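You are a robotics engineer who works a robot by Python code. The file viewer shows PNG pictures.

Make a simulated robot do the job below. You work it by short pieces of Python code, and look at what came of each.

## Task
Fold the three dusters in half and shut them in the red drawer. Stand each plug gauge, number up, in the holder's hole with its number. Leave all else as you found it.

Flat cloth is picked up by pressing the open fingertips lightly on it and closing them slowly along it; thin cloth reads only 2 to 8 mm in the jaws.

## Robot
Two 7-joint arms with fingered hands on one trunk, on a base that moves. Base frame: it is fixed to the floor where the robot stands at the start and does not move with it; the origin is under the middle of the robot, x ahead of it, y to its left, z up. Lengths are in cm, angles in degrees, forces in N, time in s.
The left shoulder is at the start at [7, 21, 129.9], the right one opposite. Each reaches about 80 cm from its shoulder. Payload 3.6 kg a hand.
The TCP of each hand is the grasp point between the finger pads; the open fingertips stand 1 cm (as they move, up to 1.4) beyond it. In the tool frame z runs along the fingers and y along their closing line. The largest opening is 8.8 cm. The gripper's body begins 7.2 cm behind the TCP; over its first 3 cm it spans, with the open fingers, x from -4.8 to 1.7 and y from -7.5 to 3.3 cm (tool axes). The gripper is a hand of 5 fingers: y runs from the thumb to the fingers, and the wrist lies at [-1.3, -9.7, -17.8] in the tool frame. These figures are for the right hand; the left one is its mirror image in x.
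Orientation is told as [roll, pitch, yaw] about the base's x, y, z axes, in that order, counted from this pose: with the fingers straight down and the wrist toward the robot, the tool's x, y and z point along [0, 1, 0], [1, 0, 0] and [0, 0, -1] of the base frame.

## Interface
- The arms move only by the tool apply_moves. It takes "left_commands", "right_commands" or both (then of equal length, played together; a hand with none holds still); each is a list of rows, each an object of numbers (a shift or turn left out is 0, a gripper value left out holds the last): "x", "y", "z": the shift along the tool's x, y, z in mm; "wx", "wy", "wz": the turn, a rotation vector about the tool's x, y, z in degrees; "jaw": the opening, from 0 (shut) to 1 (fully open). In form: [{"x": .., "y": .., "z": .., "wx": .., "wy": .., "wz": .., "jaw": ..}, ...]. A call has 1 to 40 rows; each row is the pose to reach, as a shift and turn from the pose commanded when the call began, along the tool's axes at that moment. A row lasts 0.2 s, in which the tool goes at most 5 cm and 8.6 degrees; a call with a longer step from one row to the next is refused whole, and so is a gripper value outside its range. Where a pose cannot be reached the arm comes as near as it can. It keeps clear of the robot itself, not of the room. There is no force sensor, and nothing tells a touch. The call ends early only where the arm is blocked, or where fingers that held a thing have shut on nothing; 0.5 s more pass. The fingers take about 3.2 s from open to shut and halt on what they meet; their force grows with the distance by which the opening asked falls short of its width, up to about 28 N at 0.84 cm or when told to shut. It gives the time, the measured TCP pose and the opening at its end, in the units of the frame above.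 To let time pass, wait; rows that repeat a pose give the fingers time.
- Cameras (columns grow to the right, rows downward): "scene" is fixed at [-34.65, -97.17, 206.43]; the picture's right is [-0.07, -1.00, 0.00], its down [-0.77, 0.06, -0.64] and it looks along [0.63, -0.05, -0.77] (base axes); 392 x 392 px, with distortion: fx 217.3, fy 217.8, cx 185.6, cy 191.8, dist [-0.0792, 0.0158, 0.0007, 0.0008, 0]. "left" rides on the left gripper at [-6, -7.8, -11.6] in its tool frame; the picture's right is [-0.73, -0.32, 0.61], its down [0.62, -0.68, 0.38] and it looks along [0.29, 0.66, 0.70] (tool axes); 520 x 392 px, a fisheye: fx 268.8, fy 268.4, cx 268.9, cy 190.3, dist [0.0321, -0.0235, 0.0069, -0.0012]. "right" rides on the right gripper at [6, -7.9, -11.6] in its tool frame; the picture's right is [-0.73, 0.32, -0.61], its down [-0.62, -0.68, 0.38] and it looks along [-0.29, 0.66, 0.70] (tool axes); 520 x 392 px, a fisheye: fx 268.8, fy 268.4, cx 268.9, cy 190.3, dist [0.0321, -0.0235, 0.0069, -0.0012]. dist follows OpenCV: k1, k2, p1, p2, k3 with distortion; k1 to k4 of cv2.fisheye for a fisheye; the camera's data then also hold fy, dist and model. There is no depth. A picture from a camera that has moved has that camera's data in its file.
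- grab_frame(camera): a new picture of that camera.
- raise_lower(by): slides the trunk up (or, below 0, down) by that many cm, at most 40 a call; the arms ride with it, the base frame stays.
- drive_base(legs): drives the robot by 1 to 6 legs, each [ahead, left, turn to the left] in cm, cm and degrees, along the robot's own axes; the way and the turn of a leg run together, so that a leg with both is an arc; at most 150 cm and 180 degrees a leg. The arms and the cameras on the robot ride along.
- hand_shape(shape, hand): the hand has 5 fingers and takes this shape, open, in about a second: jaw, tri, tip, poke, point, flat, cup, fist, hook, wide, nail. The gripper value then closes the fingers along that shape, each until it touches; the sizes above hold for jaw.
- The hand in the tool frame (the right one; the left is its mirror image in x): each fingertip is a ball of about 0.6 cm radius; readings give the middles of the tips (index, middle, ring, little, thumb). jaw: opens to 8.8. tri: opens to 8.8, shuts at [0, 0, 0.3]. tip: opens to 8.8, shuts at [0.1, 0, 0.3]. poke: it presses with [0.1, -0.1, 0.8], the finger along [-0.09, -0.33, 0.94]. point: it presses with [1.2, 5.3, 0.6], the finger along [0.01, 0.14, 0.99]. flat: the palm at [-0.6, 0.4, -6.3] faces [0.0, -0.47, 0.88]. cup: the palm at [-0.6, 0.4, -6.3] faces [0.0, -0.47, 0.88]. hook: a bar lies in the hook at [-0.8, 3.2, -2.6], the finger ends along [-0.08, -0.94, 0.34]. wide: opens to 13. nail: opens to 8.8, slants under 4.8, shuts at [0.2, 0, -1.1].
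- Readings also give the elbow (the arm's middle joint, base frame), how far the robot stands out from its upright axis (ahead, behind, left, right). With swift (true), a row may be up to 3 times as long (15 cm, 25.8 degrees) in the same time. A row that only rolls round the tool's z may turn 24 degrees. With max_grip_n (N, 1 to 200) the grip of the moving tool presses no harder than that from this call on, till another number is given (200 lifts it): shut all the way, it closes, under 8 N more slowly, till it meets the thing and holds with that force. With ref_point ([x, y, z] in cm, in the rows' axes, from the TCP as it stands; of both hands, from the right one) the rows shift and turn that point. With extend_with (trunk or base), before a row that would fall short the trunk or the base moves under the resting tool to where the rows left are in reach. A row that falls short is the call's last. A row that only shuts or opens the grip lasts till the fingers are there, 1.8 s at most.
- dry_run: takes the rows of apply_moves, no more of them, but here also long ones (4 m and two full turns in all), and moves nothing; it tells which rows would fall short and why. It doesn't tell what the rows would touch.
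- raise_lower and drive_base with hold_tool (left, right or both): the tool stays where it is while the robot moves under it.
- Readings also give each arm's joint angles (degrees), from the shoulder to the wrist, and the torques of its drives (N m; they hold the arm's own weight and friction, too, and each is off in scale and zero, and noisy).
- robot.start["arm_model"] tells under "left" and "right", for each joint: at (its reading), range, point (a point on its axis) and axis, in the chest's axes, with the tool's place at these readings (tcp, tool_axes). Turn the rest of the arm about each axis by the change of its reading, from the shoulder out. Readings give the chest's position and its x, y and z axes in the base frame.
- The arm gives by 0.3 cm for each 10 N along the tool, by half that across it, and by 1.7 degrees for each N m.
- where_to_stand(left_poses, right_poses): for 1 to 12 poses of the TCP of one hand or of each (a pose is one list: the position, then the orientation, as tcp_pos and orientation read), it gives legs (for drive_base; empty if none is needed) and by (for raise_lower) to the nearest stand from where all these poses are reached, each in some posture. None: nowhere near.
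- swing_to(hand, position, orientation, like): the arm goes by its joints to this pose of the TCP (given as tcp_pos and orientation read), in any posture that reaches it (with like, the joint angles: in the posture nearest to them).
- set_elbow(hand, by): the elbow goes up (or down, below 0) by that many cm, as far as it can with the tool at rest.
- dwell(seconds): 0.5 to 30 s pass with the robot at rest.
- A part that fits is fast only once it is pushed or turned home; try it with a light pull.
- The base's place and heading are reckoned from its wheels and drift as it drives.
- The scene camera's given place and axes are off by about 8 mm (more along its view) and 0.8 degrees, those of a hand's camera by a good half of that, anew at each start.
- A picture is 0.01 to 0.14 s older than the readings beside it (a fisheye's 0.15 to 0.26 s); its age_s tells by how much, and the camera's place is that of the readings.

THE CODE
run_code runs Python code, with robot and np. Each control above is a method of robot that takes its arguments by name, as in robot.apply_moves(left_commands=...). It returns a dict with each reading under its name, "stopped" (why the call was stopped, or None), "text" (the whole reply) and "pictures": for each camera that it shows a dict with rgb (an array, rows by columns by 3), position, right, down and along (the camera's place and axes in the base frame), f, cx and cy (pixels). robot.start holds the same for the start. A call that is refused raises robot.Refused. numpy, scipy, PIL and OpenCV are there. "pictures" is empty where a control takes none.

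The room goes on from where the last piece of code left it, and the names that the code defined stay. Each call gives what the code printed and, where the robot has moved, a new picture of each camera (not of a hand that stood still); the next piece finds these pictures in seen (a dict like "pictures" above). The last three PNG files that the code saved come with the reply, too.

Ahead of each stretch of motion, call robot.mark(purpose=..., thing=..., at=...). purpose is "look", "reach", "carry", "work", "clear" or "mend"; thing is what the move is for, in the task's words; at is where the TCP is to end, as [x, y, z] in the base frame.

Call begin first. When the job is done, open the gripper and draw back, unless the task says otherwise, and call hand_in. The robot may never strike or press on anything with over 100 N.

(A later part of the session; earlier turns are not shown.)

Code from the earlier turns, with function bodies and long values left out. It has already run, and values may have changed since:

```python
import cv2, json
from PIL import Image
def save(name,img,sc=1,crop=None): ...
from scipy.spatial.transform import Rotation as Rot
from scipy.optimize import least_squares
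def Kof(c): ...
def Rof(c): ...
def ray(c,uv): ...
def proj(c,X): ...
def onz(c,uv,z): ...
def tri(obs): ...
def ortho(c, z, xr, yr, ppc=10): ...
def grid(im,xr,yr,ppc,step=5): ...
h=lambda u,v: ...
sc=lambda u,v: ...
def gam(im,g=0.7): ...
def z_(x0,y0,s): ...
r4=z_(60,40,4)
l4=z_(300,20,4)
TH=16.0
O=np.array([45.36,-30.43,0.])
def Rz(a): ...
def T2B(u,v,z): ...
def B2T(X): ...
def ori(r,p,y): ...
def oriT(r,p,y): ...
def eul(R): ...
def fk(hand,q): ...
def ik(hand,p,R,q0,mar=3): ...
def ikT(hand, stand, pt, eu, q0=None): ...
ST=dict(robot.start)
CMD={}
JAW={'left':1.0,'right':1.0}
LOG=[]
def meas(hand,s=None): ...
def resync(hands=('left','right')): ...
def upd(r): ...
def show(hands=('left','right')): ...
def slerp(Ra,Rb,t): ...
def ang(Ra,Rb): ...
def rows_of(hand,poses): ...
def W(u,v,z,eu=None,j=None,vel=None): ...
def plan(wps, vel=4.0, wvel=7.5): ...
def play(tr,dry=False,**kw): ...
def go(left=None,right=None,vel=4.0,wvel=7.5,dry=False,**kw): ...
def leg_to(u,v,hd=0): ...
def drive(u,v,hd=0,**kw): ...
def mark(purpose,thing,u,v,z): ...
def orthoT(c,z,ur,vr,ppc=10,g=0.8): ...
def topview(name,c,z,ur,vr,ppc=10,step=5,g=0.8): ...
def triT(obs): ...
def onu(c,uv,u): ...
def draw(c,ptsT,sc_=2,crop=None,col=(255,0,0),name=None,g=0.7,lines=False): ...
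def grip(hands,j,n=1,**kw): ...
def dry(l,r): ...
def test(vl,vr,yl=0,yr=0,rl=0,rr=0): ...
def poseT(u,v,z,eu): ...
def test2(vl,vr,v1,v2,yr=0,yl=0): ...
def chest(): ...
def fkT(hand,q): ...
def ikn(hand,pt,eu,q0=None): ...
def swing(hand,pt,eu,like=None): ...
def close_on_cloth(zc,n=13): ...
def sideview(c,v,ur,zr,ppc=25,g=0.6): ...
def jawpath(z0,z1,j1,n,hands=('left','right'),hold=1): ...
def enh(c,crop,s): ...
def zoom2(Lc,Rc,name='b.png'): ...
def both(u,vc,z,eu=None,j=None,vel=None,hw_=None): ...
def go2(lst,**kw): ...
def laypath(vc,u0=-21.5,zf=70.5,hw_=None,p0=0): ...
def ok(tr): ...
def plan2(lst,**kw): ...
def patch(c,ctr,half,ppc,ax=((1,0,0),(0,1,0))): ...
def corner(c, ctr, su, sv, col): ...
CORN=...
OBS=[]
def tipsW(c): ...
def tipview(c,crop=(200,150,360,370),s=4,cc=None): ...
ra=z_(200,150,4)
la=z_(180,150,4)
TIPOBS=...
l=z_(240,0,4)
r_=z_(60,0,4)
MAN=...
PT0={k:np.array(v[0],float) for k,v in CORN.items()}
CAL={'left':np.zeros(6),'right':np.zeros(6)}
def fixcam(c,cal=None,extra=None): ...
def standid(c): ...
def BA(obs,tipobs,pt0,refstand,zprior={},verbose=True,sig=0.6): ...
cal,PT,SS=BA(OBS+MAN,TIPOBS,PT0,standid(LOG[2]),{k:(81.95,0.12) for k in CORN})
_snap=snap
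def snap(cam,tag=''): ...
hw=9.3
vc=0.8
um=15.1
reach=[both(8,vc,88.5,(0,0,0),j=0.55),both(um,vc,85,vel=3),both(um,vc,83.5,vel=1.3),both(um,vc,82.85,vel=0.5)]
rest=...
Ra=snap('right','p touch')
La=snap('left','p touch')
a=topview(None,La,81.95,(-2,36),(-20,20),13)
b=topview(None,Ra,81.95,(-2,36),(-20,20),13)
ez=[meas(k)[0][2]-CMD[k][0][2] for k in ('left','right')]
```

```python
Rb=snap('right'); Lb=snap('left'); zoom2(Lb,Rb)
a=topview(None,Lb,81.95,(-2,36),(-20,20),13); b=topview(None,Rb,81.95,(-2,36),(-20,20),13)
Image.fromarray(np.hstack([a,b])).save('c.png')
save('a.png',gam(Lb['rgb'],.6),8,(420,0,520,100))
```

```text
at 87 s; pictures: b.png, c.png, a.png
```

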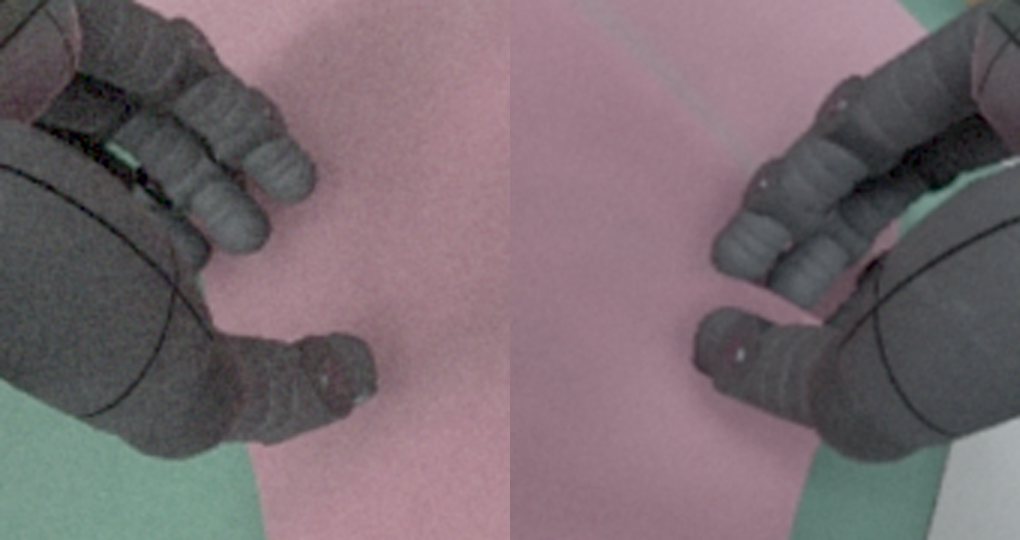

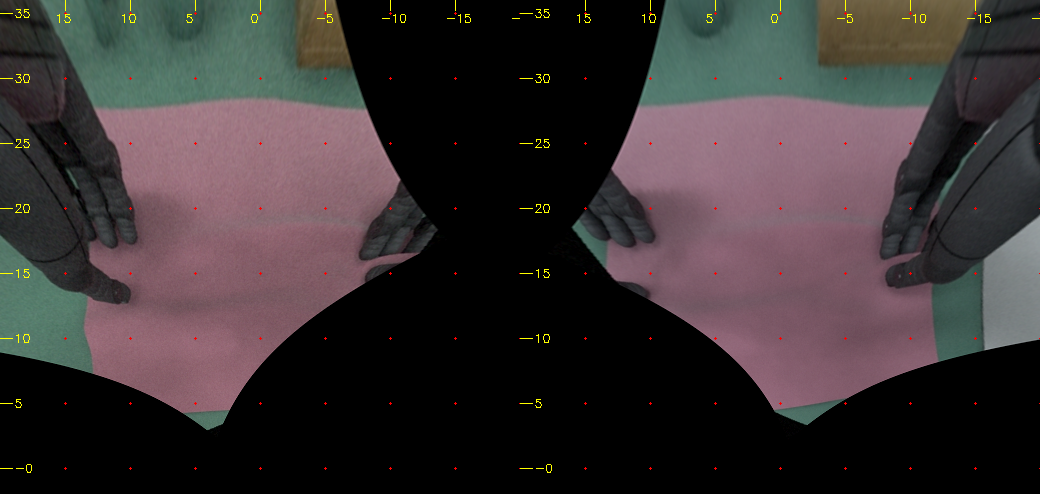

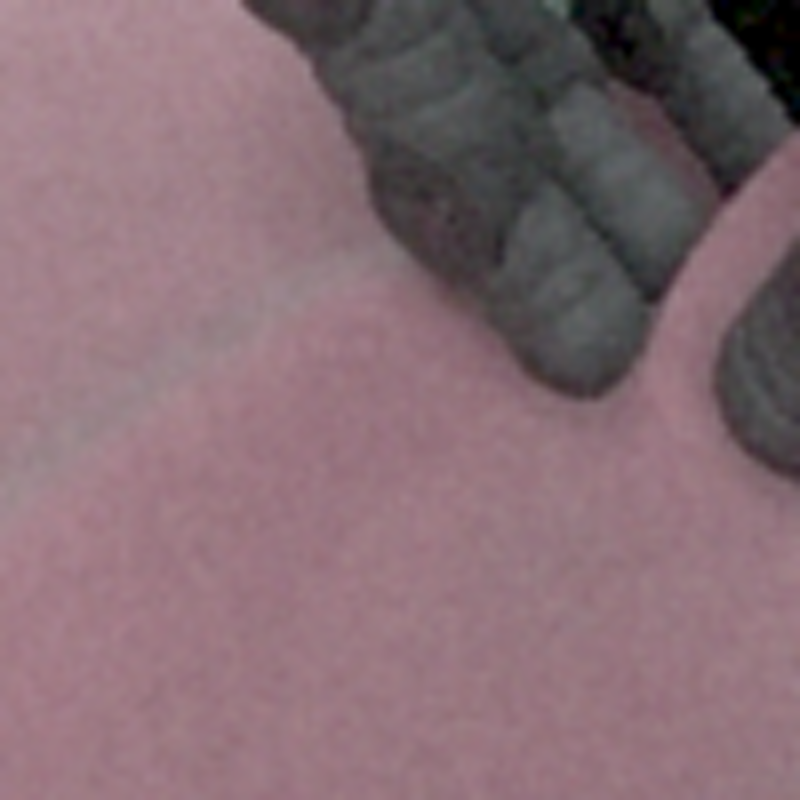

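```python
JAW['left']=3.2/8.8; JAW['right']=1.15/8.8
def pose(u,v,z,eu,j=None): return (T2B(u,v,z),oriT(*eu),j)
vl,vr=vc+hw,vc-hw
mark('work','pink duster',16.3,vl,83)
tr={'left':[pose(15.15,vl,83.03,(0,1,0))]*3,'right':[pose(15.15+0.85*t,vr,83.03,(0,1,0),(1.15+1.5*t)/8.8) for t in (1/3,2/3,1)]}
for k in tr: tr[k].append(tr[k][-1])
try:
    play(tr); show()
    n=6
    tr={'left':[pose(15.15,vl,82.8,(0,3,0))]+[pose(15.15+1.05*t,vl,82.8,(0,3,0),(3.2-2.1*t)/8.8) for t in np.arange(1,n+1)/n],
        'right':[pose(16.0,vr,82.78,(0,3,0))]+[pose(16.0+0.7*t,vr,82.78,(0,3,0),(2.65-1.55*t)/8.8) for t in np.ceil(np.arange(1,n+1)/n*4)/4]}
    play(tr)
except RuntimeError as e: print(e)
show(); print(ST['left_fingertips'],ST['right_fingertips'])
Rb=snap('right'); Lb=snap('left'); zoom2(Lb,Rb)
a=topview(None,Lb,81.95,(-2,36),(-20,20),13); b=topview(None,Rb,81.95,(-2,36),(-20,20),13)
Image.fromarray(np.hstack([a,b])).save('c.png')
```

```text
left T [15.21 10.16 83.15] eul [-0.2  0.8  0.3] err [0.06 0.06 0.12] gap 3.07 q [69.4, 10.7, -115.3, 54.6, 43.1, -38.9, 82.2] tq [14.61, -1.88, 4.16, -0.28, -0.04, 0.38, 0.04]
right T [15.91 -8.48 83.07] eul [0.1 0.6 0.1] err [-0.09  0.02  0.04] gap 2.78 q [36.6, 8.1, -36.3, 55.7, 8.9, -51.0, 30.5] tq [12.12, -0.72, 2.08, 3.63, -0.04, 0.22, -0.04]
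base T [-47.99   4.02] -0.3 chest z 129.93 t 88.3
left T [16.3  10.13 83.07] eul [-0.   2.6  0. ] err [0.1  0.03 0.27] gap 1.18 q [68.6, 7.8, -114.3, 47.1, 50.9, -37.0, 73.1] tq [12.29, -1.64, 3.21, 0.17, 0.33, 0.06, -0.08]
right T [16.61 -8.46 83.02] eul [0.1 2.9 0.1] err [-0.09  0.04  0.24] gap 0.99 q [39.9, 6.2, -36.1, 49.6, 11.3, -50.9, 28.0] tq [10.65, -0.21, 1.53, 2.33, 0.06, 0.0, -0.04]
base T [-47.99   4.02] -0.3 chest z 129.93 t 90.4
[[-0.48, 1.18, 0.32], [0.95, 1.07, 0.27], [2.31, 0.87, 0.02], [3.58, 1.03, -1.02], [-0.03, -0.82, 0.09]] [[0.55, 0.82, 0.24], [-0.9, 0.98, 0.17], [-2.3, 1.18, 0.0], [-3.63, 1.25, -1.01], [-0.04, -0.87, 0.21]]
at 91 s; pictures: scene, right, left, b.png, c.png
```

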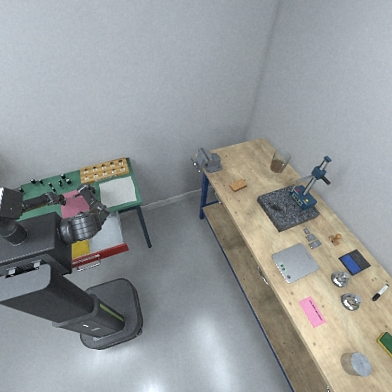

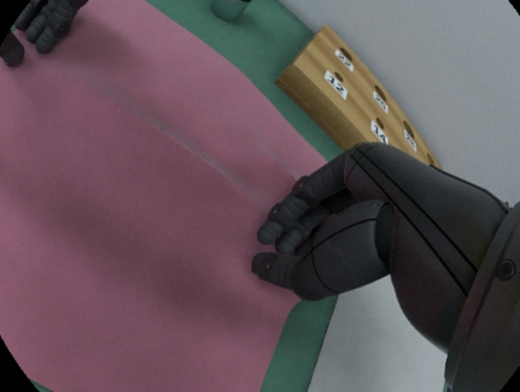

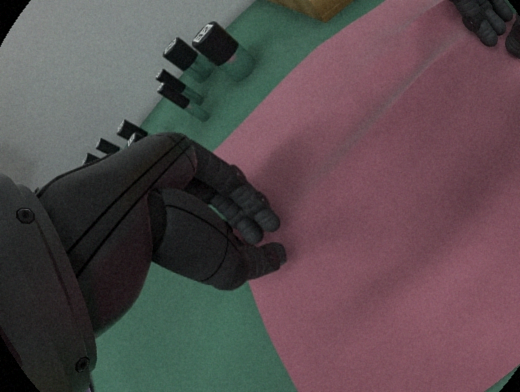

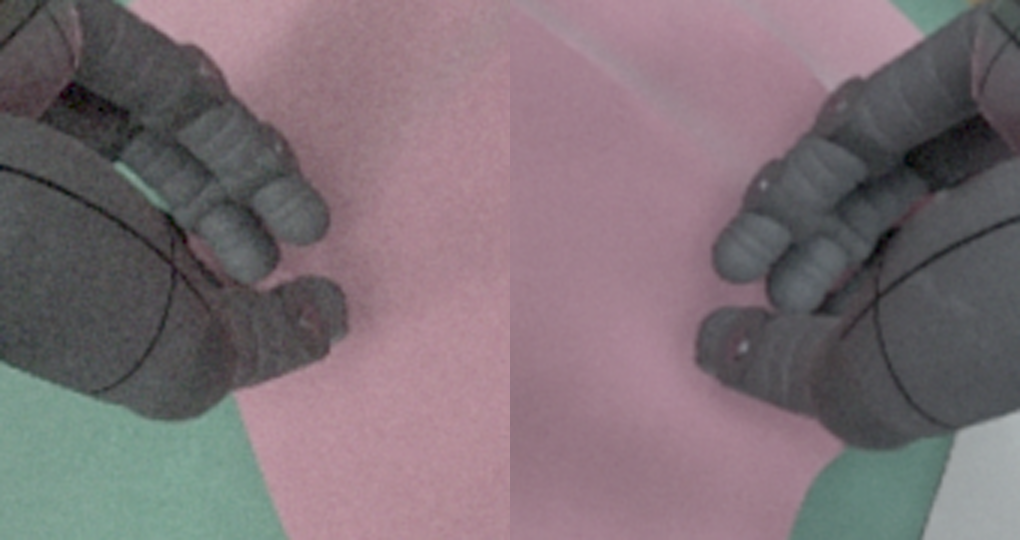

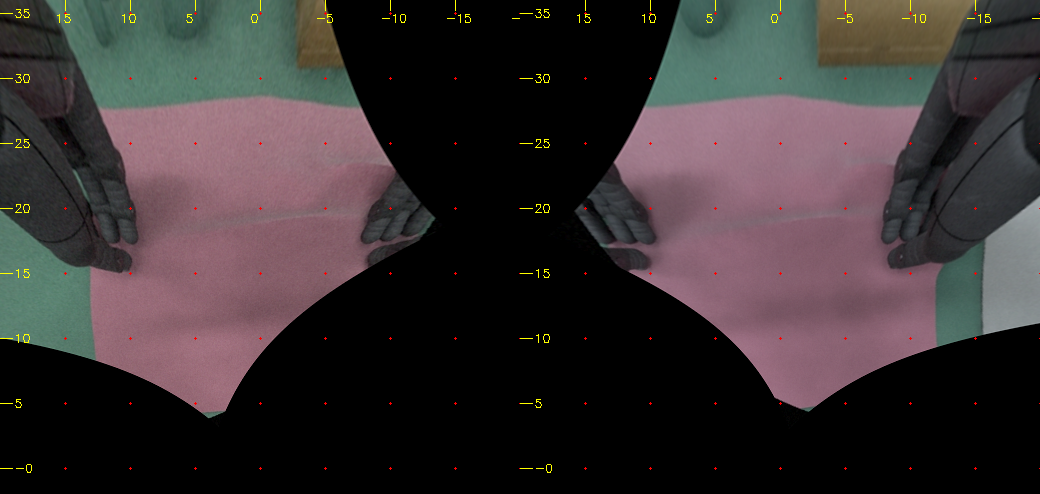

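```python
def gather(ul,ur,vl,vr,z,pitch,g1=1.15,step=0.42):
    for attempt in range(4):
        g={k:(JAW[k]*8.8 if attempt==0 else max(ST[k+'_finger_gap'],g1)) for k in ('left','right')}
        n=max(1,int(round((max(g.values())-g1)/step)))
        tr={}
        for k,u,v in (('left',ul,vl),('right',ur,vr)):
            nk=max(1,int(round((g[k]-g1)/step)))
            tr[k]=([pose(u,v,z,(0,pitch,0))] if attempt else [])+[pose(u,v,z+0.012*(i%2),(0,pitch,0),(g[k]+(g1-g[k])*min(1,(i+1)/nk))/8.8) for i in range(n)]
        try:
            play(tr); return
        except RuntimeError: print('again')
mark('mend','pink duster',16.1,vl,82.7)
go([W(16.2,vl,84.2,(0,1,0),vel=1.2),W(16.1,vl,84.4,j=0.62),W(16.1,vl,83.4,vel=1),W(16.1,vl,82.68,vel=0.5)],[W(16.7,vr,84.2,(0,1,0),vel=1.2),W(16.7,vr,84.4,j=0.62),W(16.7,vr,83.4,vel=1),W(16.7,vr,82.66,vel=0.5)])
show(); print(ST['left_fingertips'],ST['right_fingertips'])
gather(16.1,16.7,vl,vr,82.68,1,g1=2.6)
show(); print(ST['left_fingertips'],ST['right_fingertips'])
Rb=snap('right'); Lb=snap('left'); zoom2(Lb,Rb)
a=topview(None,Lb,81.95,(-2,36),(-20,20),13); b=topview(None,Rb,81.95,(-2,36),(-20,20),13)
Image.fromarray(np.hstack([a,b])).save('c.png')
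```

```text
left T [16.17 10.07 83.06] eul [0.  0.4 0.1] err [ 0.07 -0.03  0.38] gap 5.34 q [68.1, 8.7, -114.0, 49.4, 44.9, -37.2, 78.3] tq [10.51, -1.62, 2.62, 0.06, 0.4, 0.1, 0.0]
right T [16.72 -8.56 83.04] eul [-0.2  0.4  0.1] err [ 0.02 -0.06  0.38] gap 5.44 q [38.6, 6.7, -36.0, 51.2, 8.9, -49.0, 29.6] tq [7.74, -1.78, 0.63, 1.61, 0.46, -0.18, 0.05]
base T [-47.99   4.02] -0.3 chest z 129.94 t 94.8
[[-0.43, 3.28, 0.34], [1.01, 3.27, 0.34], [2.28, 3.4, -0.02], [3.6, 3.52, -0.98], [0.01, -3.3, 0.23]] [[0.48, 3.33, 0.28], [-0.97, 3.33, 0.36], [-2.28, 3.39, -0.03], [-3.63, 3.45, -1.02], [-0.02, -3.38, 0.33]]
left T [16.32 10.04 83.11] eul [0.  0.4 0. ] err [ 0.22 -0.06  0.43] gap 2.5 q [68.3, 8.8, -114.0, 49.7, 44.8, -37.3, 78.3] tq [8.42, -1.14, 2.02, 0.72, 0.79, -0.36, -0.15]
right T [16.79 -8.54 83.02] eul [-0.   0.6  0.2] err [ 0.09 -0.04  0.34] gap 1.82 q [38.6, 6.8, -36.0, 51.5, 9.3, -49.3, 29.4] tq [7.83, 0.1, 0.91, 2.04, 0.31, -0.56, -0.08]
base T [-47.99   4.02] -0.3 chest z 129.93 t 97.2
[[-0.55, 1.9, 0.39], [1.0, 2.39, 0.35], [2.29, 1.71, -0.02], [3.62, 1.75, -1.0], [-0.08, -1.25, 0.15]] [[0.45, 1.35, 0.32], [-0.95, 1.72, 0.23], [-2.3, 1.27, -0.01], [-3.56, 1.5, -1.02], [0.1, -0.66, -0.02]]
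at 97 s; pictures: scene, right, left, b.png, c.png
```

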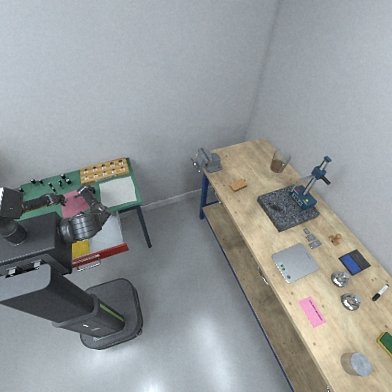

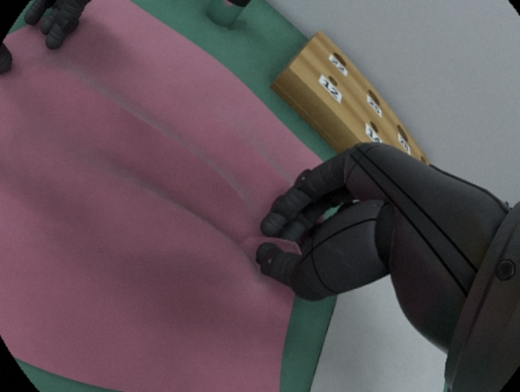

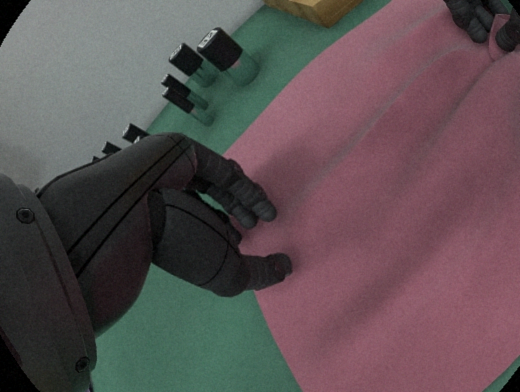

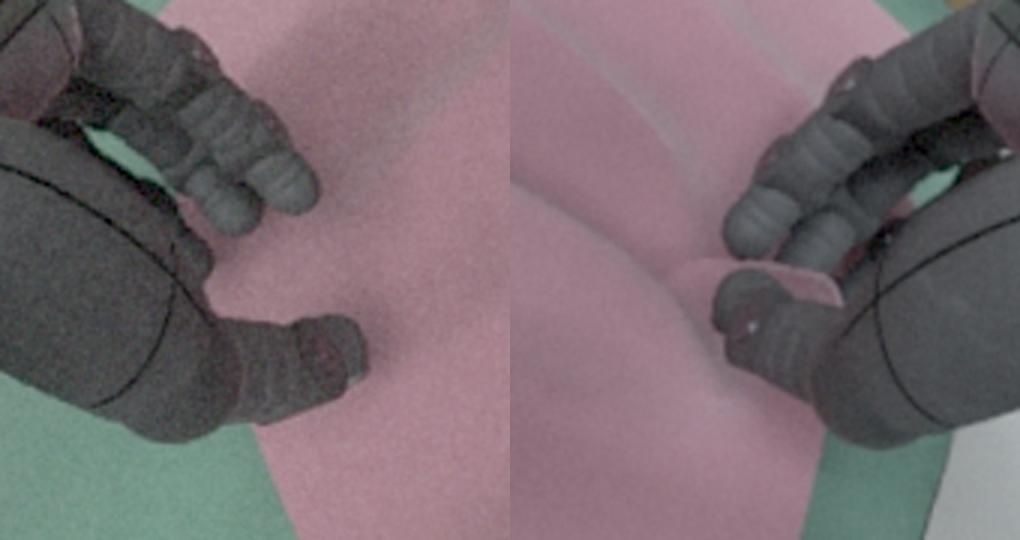

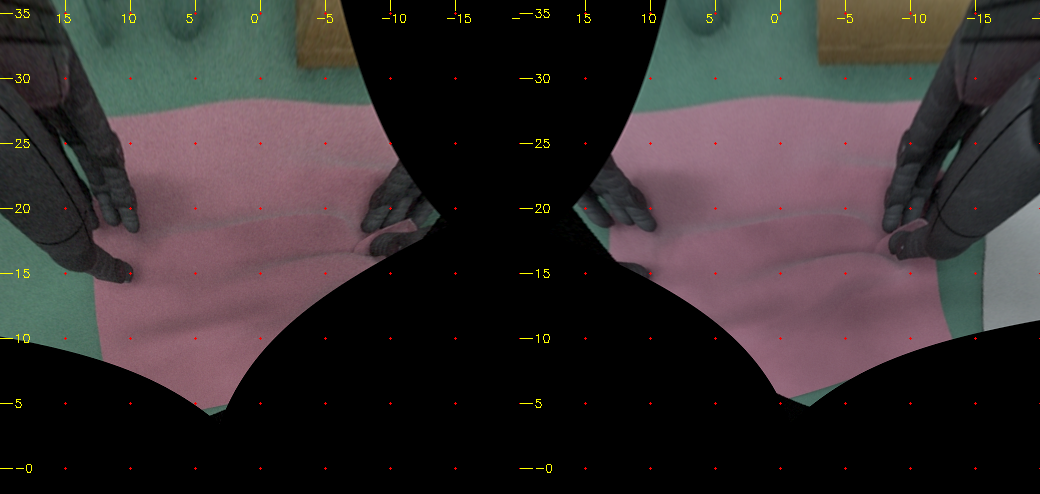

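```python
gl=[2.15,1.7,1.3,0.95]; gr=[2.0,1.4,0.9,0.45]; zr=[82.8,82.9,83.0,83.03]
tr={'left':[pose(16.1,vl,82.68+0.012*(i%2),(0,0,0),gl[i]/8.8) for i in range(4)],'right':[pose(16.8,vr,zr[i],(0,0.5,0),gr[i]/8.8) for i in range(4)]}
try: play(tr)
except RuntimeError: pass
show(); print(ST['left_fingertips'],ST['right_fingertips'])
Rb=snap('right'); Lb=snap('left'); zoom2(Lb,Rb)
a=topview(None,Lb,81.95,(-2,36),(-20,20),13); b=topview(None,Rb,81.95,(-2,36),(-20,20),13)
Image.fromarray(np.hstack([a,b])).save('c.png'); save('a.png',gam(Rb['rgb'],.6),8,(0,0,110,100))
```

```text
left T [16.21 10.09 82.96] eul [-0.  -0.4  0. ] err [ 0.11 -0.01  0.27] gap 1.25 q [68.1, 9.3, -114.1, 50.7, 42.4, -37.4, 80.5] tq [11.43, -0.61, 2.56, 0.58, 0.34, -0.12, -0.08]
right T [16.7  -8.51 83.1 ] eul [-0.   0.6  0.2] err [-0.1  -0.01  0.07] gap 0.74 q [38.3, 7.0, -35.9, 52.1, 9.3, -49.6, 29.4] tq [12.57, -0.77, 1.93, 3.56, -0.07, 0.32, -0.02]
base T [-47.99   4.03] -0.3 chest z 129.93 t 100.6
[[-0.52, 1.3, 0.21], [0.89, 1.08, 0.16], [2.3, 1.09, 0.04], [3.51, 1.27, -1.02], [-0.06, -0.66, 0.13]] [[0.57, 1.06, 0.33], [-0.93, 1.25, 0.3], [-2.29, 0.79, 0.07], [-3.62, 0.77, -1.04], [-0.01, 0.13, -0.02]]
at 101 s; pictures: scene, right, left, b.png, c.png, a.png
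```

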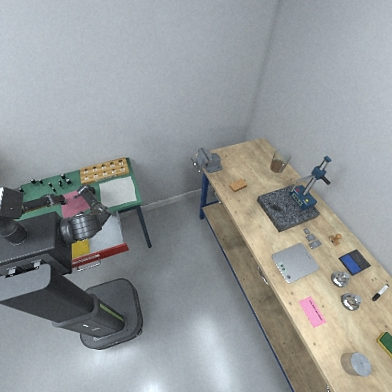

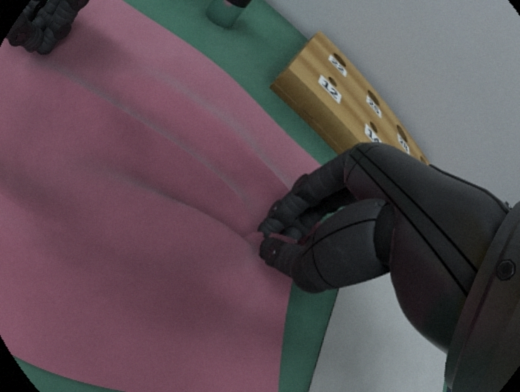

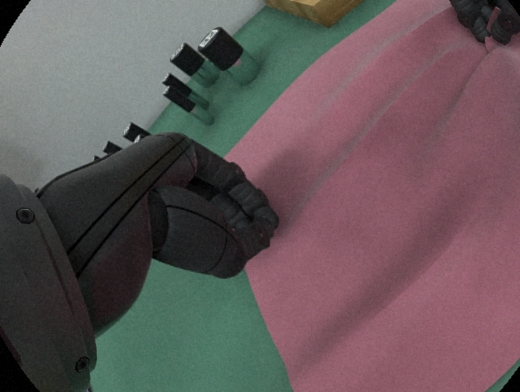

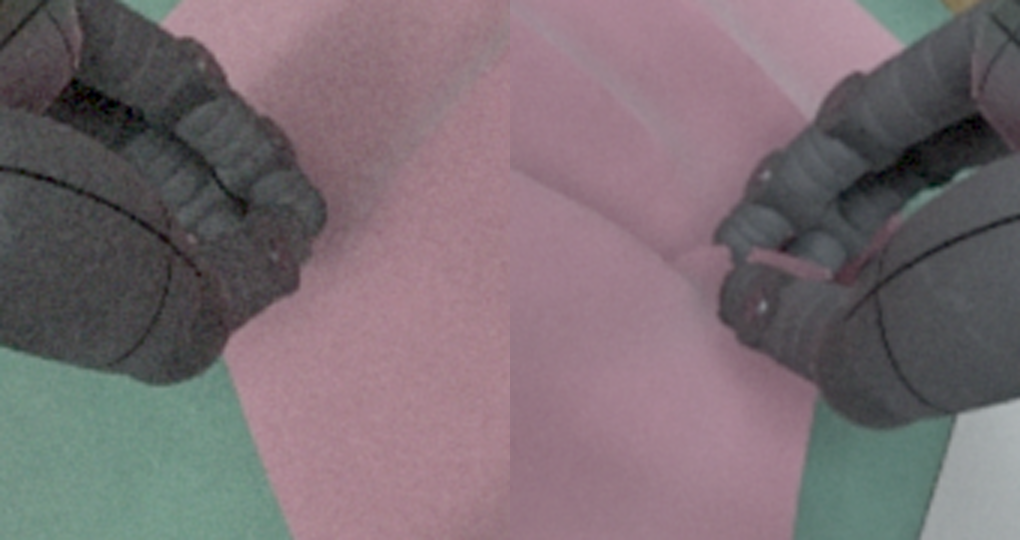

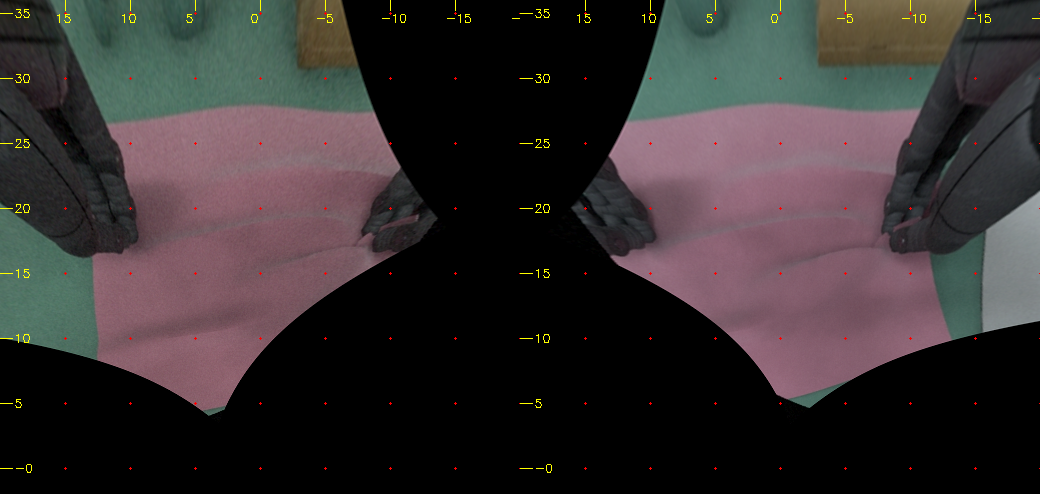

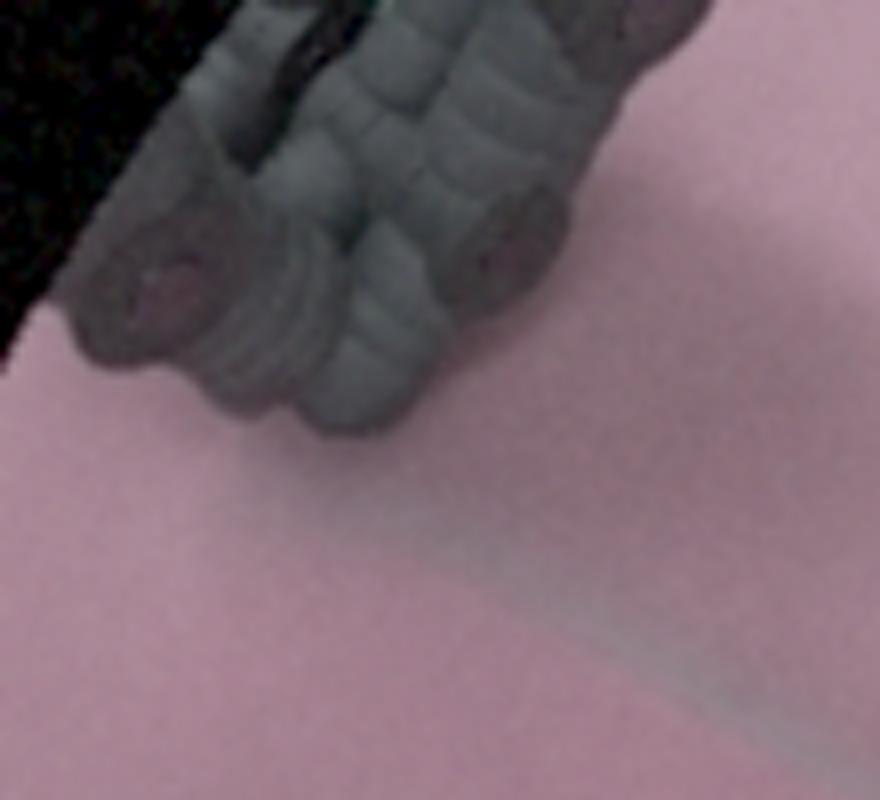

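```python
JAW['left']=0.95/8.8; JAW['right']=0.45/8.8
mark('mend','pink duster',15.4,vl,82.65)
go([W(16.0,vl,84.3,(0,-0.3,0),vel=1.2),W(15.4,vl,84.5,j=0.72),W(15.4,vl,83.4,vel=1),W(15.4,vl,82.62,vel=0.5)])
show(['left']); print(ST['left_fingertips'])
def slowclose(hands,g1,step=0.46):
    # jaw-only rows: each lasts till the fingers are there
    n=max(1,int(round((max(JAW[k] for k in hands)*8.8-g1)/step)))
    return play({k:[(CMD[k][0],CMD[k][1],JAW[k]+(g1/8.8-JAW[k])*(i+1)/n) for i in range(n)] for k in hands})
try: slowclose(['left'],2.7,0.6)
except RuntimeError: pass
show(); print(ST['left_fingertips'],ST['right_fingertips'])
Rb=snap('right'); Lb=snap('left'); zoom2(Lb,Rb)
a=topview(None,Lb,81.95,(-2,36),(-20,20),13); b=topview(None,Rb,81.95,(-2,36),(-20,20),13)
Image.fromarray(np.hstack([a,b])).save('c.png'); save('a.png',gam(Rb['rgb'],.6),8,(0,0,110,100))
```

```text
left T [15.47 10.06 83.04] eul [-0.  -0.5  0. ] err [ 0.07 -0.04  0.42] gap 6.4 q [68.8, 10.3, -115.2, 54.0, 40.6, -38.5, 83.7] tq [10.34, -0.93, 2.64, -0.3, 0.37, 0.08, -0.09]
base T [-47.99   4.02] -0.3 chest z 129.94 t 105.4
[[-0.51, 3.68, 0.4], [0.93, 3.8, 0.31], [2.3, 3.78, 0.1], [3.44, 3.57, -1.06], [0.06, -3.85, 0.35]]
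left T [15.59 10.01 83.02] eul [-0.1 -0.7  0. ] err [ 0.19 -0.09  0.4 ] gap 2.75 q [68.7, 10.2, -115.2, 53.7, 40.4, -38.3, 83.8] tq [9.02, -0.95, 1.81, 0.19, 0.63, -0.14, -0.12]
right T [16.73 -8.51 83.1 ] eul [-0.   0.6  0.2] err [-0.07 -0.01  0.07] gap 0.35 q [38.4, 6.9, -35.9, 52.0, 9.3, -49.6, 29.4] tq [11.11, -0.29, 1.72, 3.13, -0.02, 0.12, -0.02]
base T [-47.99   4.02] -0.3 chest z 129.92 t 108.9
[[-0.48, 2.4, 0.24], [0.87, 2.04, 0.3], [2.29, 1.77, 0.0], [3.66, 1.93, -0.98], [-0.02, -1.39, 0.18]] [[0.61, 0.84, 0.34], [-0.88, 0.96, 0.3], [-2.29, 0.53, 0.05], [-3.65, 0.64, -0.93], [-0.02, -0.46, 0.26]]
at 109 s; pictures: scene, right, left, b.png, c.png, a.png
```

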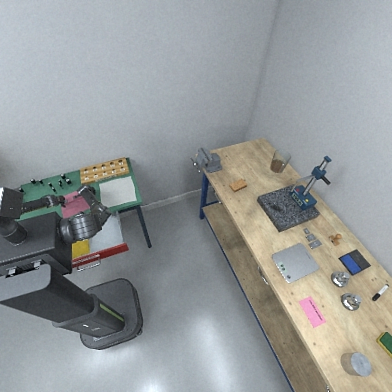

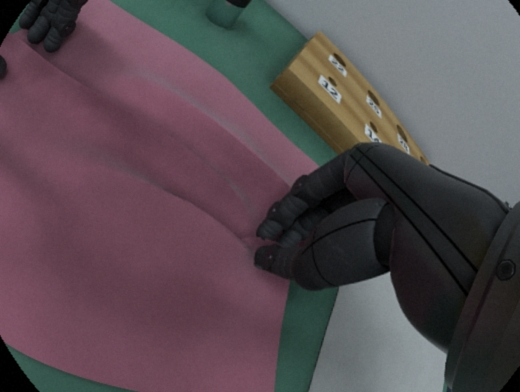

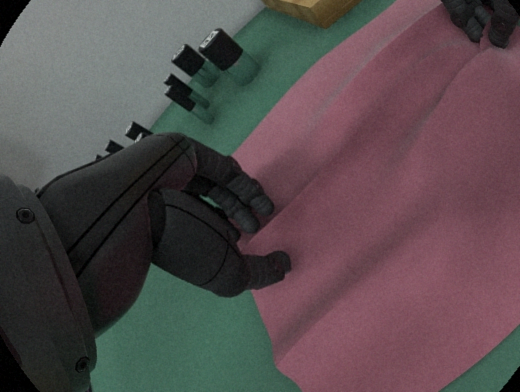

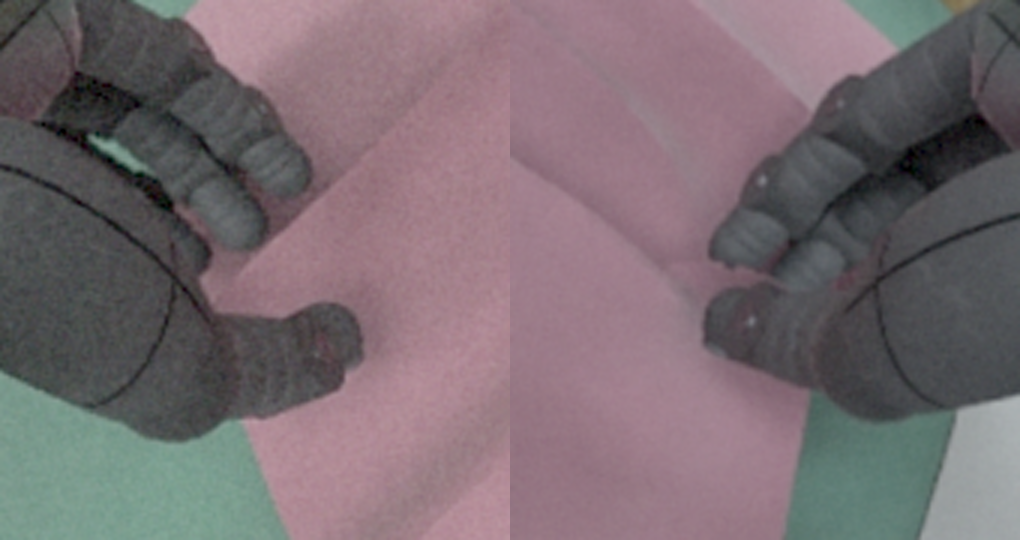

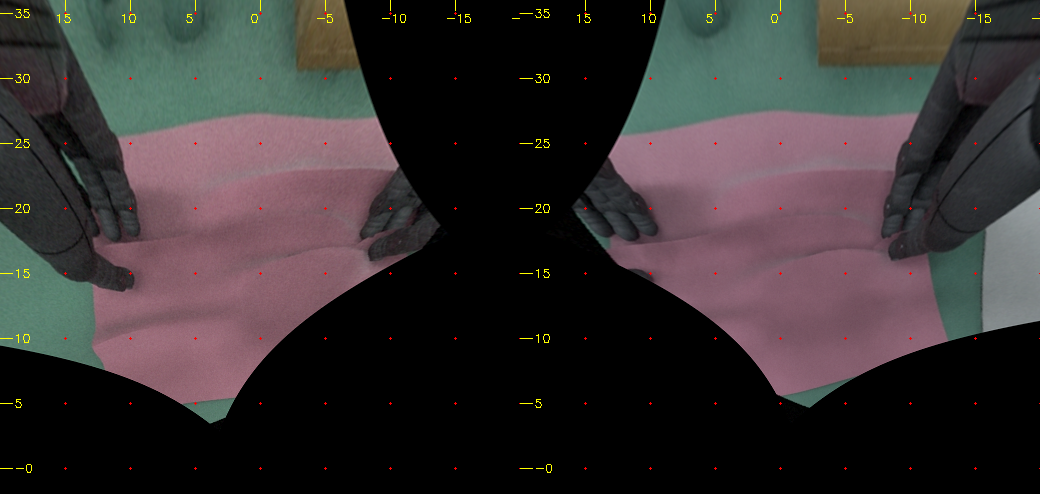

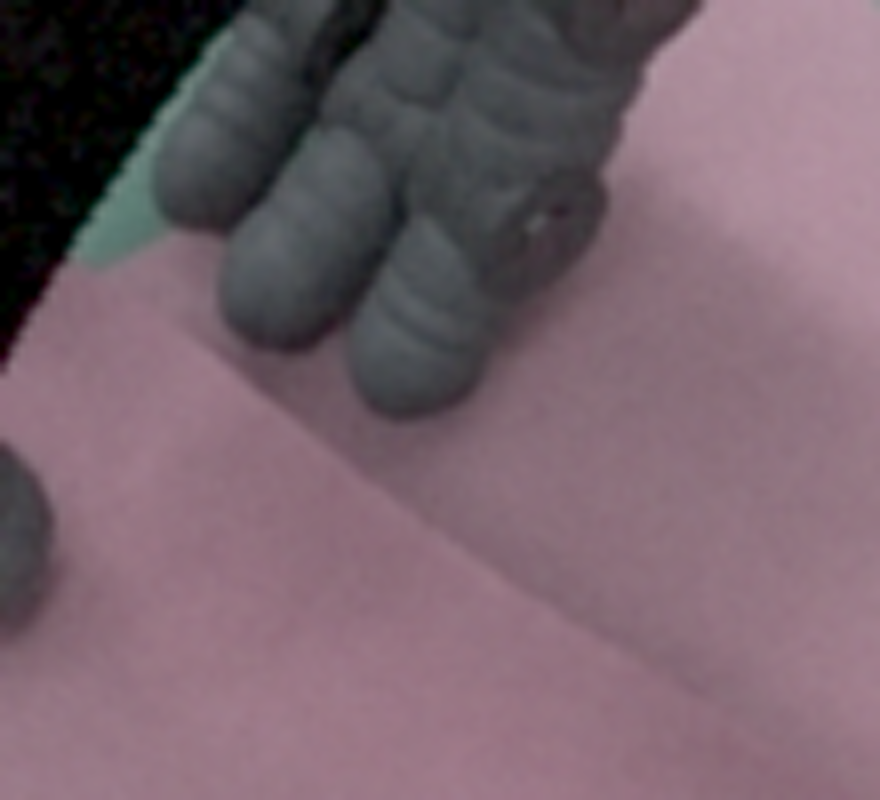

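```python
try: slowclose(['left'],1.3,0.5)
except RuntimeError: pass
show(); print(ST['left_fingertips'],ST['right_fingertips'])
Rb=snap('right'); Lb=snap('left'); zoom2(Lb,Rb)
Image.fromarray(np.hstack([cv2.resize(gam(Rb['rgb'],.6)[0:90,0:90],None,fx=6,fy=6,interpolation=cv2.INTER_CUBIC),cv2.resize(gam(Lb['rgb'],.6)[0:90,430:520],None,fx=6,fy=6,interpolation=cv2.INTER_CUBIC)])).save('a.png')
```

```text
left T [15.69  9.99 83.02] eul [-0.1 -0.9 -0.1] err [ 0.29 -0.11  0.4 ] gap 1.28 q [68.7, 10.2, -115.1, 53.7, 40.1, -38.2, 84.0] tq [8.29, -0.34, 1.53, 1.17, 0.73, -0.32, -0.17]
right T [16.75 -8.52 83.1 ] eul [-0.   0.6  0.2] err [-0.05 -0.02  0.07] gap 0.38 q [38.4, 6.9, -35.9, 52.1, 9.3, -49.7, 29.4] tq [11.04, -0.31, 1.77, 2.98, -0.06, 0.1, -0.02]
base T [-47.99   4.02] -0.3 chest z 129.92 t 110.3
[[-0.53, 1.76, 0.28], [0.91, 1.11, 0.11], [2.28, 1.07, 0.02], [3.57, 1.2, -0.96], [-0.28, 0.35, -0.29]] [[0.61, 0.84, 0.34], [-0.88, 0.96, 0.3], [-2.29, 0.53, 0.05], [-3.65, 0.64, -0.93], [-0.02, -0.46, 0.26]]
at 110 s; pictures: scene, left, b.png, a.png
```

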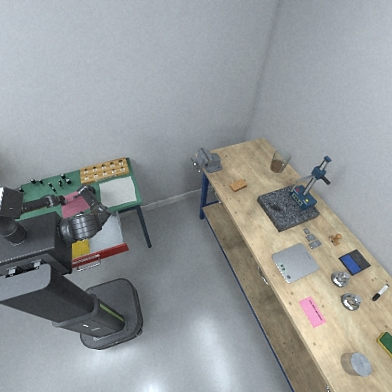

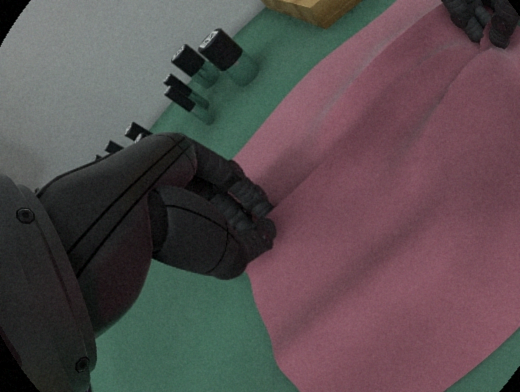

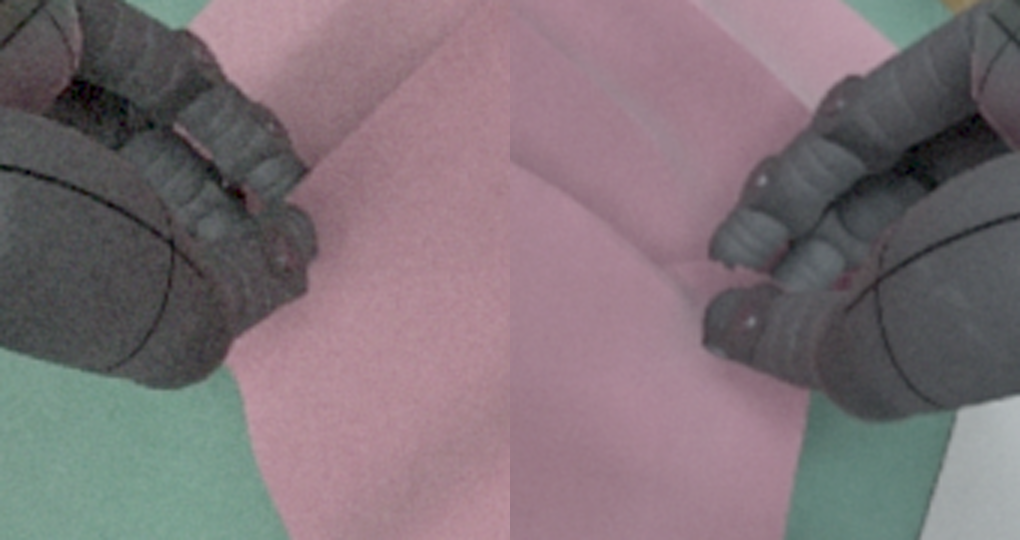

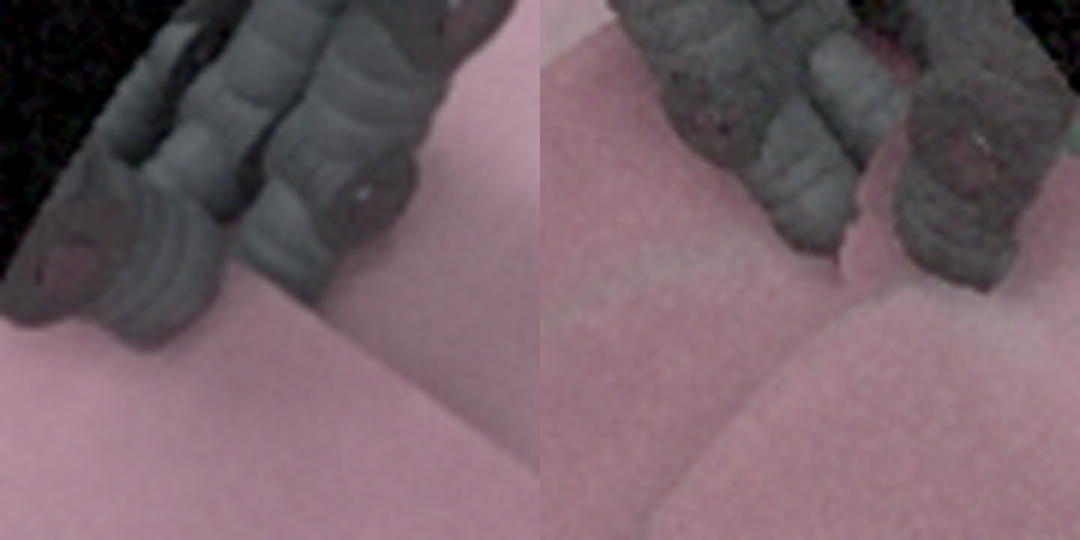

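```python
mark('work','pink duster',16.3,vl,85.3)
try:
    play({'left':[pose(15.9,vl,82.8,(0,-0.3,0),0.9/8.8),pose(16.3,vl,82.95,(0,-0.3,0),0.5/8.8),pose(16.45,vl,83.02,(0,-0.3,0),0.5/8.8)]})
    print(ST['left_fingertips'],ST['left_finger_gap']); Lb0=snap('left'); Rb0=snap('right')
    go([W(16.4,vl,85.3,vel=0.9)],[W(16.6,vr,85.3,vel=0.9)])
except RuntimeError: pass
show(); print(ST['left_fingertips'],ST['right_fingertips'])
Rb=snap('right'); Lb=snap('left'); zoom2(Lb,Rb)
def cross(Lb,Rb,name='a.png'): Image.fromarray(np.hstack([cv2.resize(gam(Rb['rgb'],.6)[0:90,0:90],None,fx=6,fy=6,interpolation=cv2.INTER_CUBIC),cv2.resize(gam(Lb['rgb'],.6)[0:90,430:520],None,fx=6,fy=6,interpolation=cv2.INTER_CUBIC)])).save(name)
cross(Lb,Rb)
```

```text
[[-0.5, 1.21, 0.16], [0.99, 0.84, 0.17], [2.3, 0.79, 0.0], [3.63, 0.88, -1.0], [-0.01, -0.07, -0.04]] 0.83
left T [16.41 10.08 85.25] eul [ 0.  -0.3 -0.1] err [ 0.01 -0.02 -0.05] gap 0.64 q [71.3, 11.7, -113.8, 56.5, 43.1, -40.4, 80.8] tq [17.35, -0.17, 4.73, -0.38, -0.16, 0.02, -0.05]
right T [16.55 -8.51 85.26] eul [0.  0.7 0.2] err [-0.05 -0.01 -0.04] gap 0.35 q [37.4, 8.6, -35.4, 59.0, 9.7, -54.9, 29.5] tq [13.08, 0.13, 2.54, 4.65, -0.13, 0.4, -0.01]
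base T [-47.99   4.02] -0.3 chest z 129.91 t 113.0
[[-0.49, 1.15, 0.27], [0.92, 0.91, 0.26], [2.2, 0.63, -0.01], [3.58, 0.83, -1.06], [-0.09, -0.09, -0.02]] [[0.43, 0.91, 0.3], [-0.88, 0.96, 0.3], [-2.29, 0.53, 0.05], [-3.65, 0.64, -0.93], [0.01, -0.5, 0.18]]
at 113 s; pictures: scene, right, left, b.png, a.png
```

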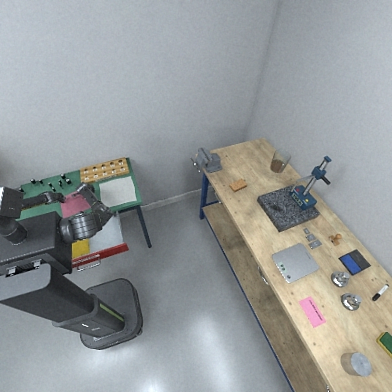

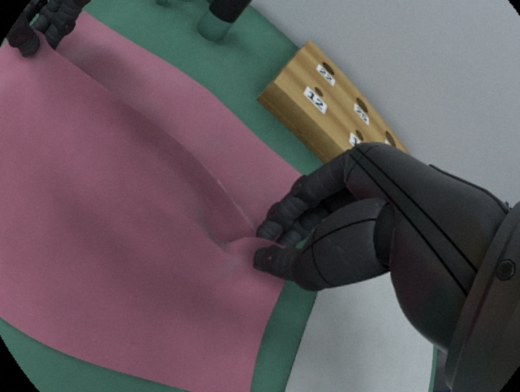

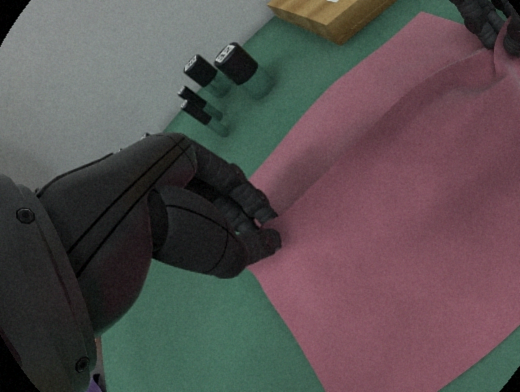

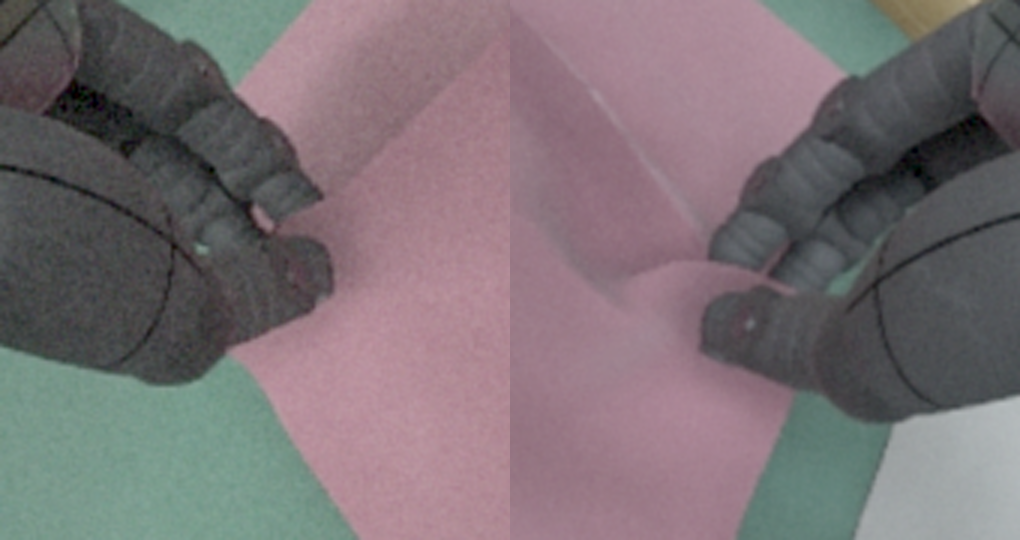

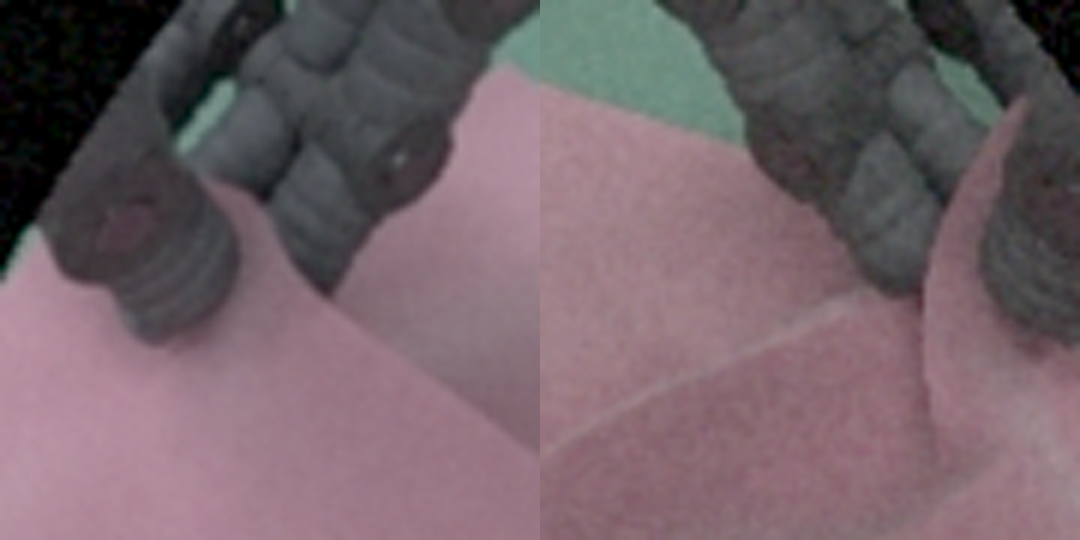

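```python
hw=9.15
path=[both(16,vc,91,(0,-3,0),vel=1.4),both(11,vc,97,(0,-6,0),vel=1.7),both(0,vc,97.3,(0,-6,0),vel=2.2),both(-10,0.3,93,(0,-3,0),vel=2.2),both(-17.5,0,88,(0,0,0),vel=1.7)]
tr=plan2(path)
if ok(tr):
    mark('carry','pink duster',-17.5,hw,88)
    try: play(tr)
    except RuntimeError: pass
    show(); print(ST['left_fingertips'],ST['right_fingertips'])
    Rc=snap('right','p over drawer'); Lc=snap('left','p over drawer'); save('a.png',gam(Lc['rgb'],.6),3,(200,40,520,392)); save('b.png',gam(Rc['rgb'],.6),3,(0,40,320,392))
    a=topview(None,Lc,71,(-28,0),(-10,28),13); b=topview(None,Rc,71,(-28,0),(-10,28),13)
    Image.fromarray(np.hstack([a,b])).save('c.png')
```

```text
25 left hand would fall short: row 23, 24, 25 (row 23: joint 3, 6 at its end (1 is at the shoulder); short by 1.0 cm and 0.0 degrees; another posture of the arm reaches the last pose; with extend_with the robot looks for a place from which the rows are in reach)
at 113 s; pictures: scene
```

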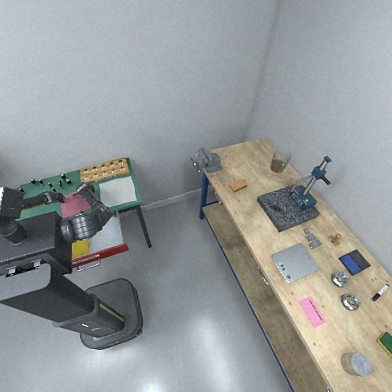

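```python
mark('carry','pink duster',-17.5,hw,88)
r=upd(robot.set_elbow(hand='left',by=-12)); show(); print(B2T(ST['left_elbow']))
path=[both(16,vc,91,(0,-4,0),vel=1.4),both(11,vc,97,(0,-12,0),vel=1.7),both(0,vc,97.3,(0,-17,0),vel=2.2),both(-10,0.3,93,(0,-14,0),vel=2.2),both(-17.5,0,88,(0,-6,0),vel=1.7)]
tr=plan2(path)
if ok(tr):
    try: play(tr)
    except RuntimeError: pass
    show(); print(ST['left_fingertips'],ST['right_fingertips'])
    Rc=snap('right','p over drawer'); Lc=snap('left','p over drawer'); save('a.png',gam(Lc['rgb'],.6),3,(200,40,520,392)); save('b.png',gam(Rc['rgb'],.6),3,(0,40,320,392))
    a=topview(None,Lc,71,(-28,0),(-10,28),13); b=topview(None,Rc,71,(-28,0),(-10,28),13)
    Image.fromarray(np.hstack([a,b])).save('c.png')
```

```text
left T [16.39 10.05 85.19] eul [ 0.  -0.2 -0.1] err [-0.01 -0.05 -0.11] gap 0.67 q [39.2, 4.2, -40.6, 56.3, 5.0, -55.3, 38.0] tq [14.32, -1.89, 2.94, 4.61, -0.22, 0.5, 0.02]
right T [16.55 -8.51 85.27] eul [0.  0.7 0.2] err [-0.05 -0.01 -0.03] gap 0.35 q [37.5, 8.6, -35.4, 59.0, 9.7, -54.9, 29.5] tq [13.29, 0.28, 2.37, 4.7, -0.18, 0.43, 0.02]
base T [-47.99   4.02] -0.3 chest z 129.88 t 115.0
[-19.24  24.9  107.5 ]
25 every row is in reach
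left T [-17.49   9.07  87.9 ] eul [ 0.1 -6.2 -0.1] err [ 0.01 -0.08 -0.1 ] gap 0.64 q [-23.7, 13.3, -41.4, 128.4, -35.5, -69.7, 44.1] tq [0.81, -1.73, 0.21, 4.78, -0.24, 0.43, -0.02]
right T [-17.58  -9.13  88.  ] eul [-0.  -6.2 -0.1] err [-0.08  0.02 -0.  ] gap 0.45 q [-20.0, 33.9, -41.0, 134.2, -24.8, -69.9, 55.6] tq [0.88, 2.31, 1.1, 4.94, -0.35, 0.31, -0.01]
base T [-47.99   4.02] -0.3 chest z 129.92 t 121.4
[[-0.47, 0.74, 0.19], [0.87, 0.76, 0.26], [2.28, 0.9, -0.01], [3.46, 1.12, -1.16], [0.0, -0.96, 0.2]] [[0.53, 0.86, 0.42], [-0.86, 0.89, 0.31], [-2.29, 0.89, -0.05], [-3.53, 1.01, -0.94], [-0.06, -0.94, 0.19]]
at 121 s; pictures: scene, right, left, a.png, b.png, c.png
```

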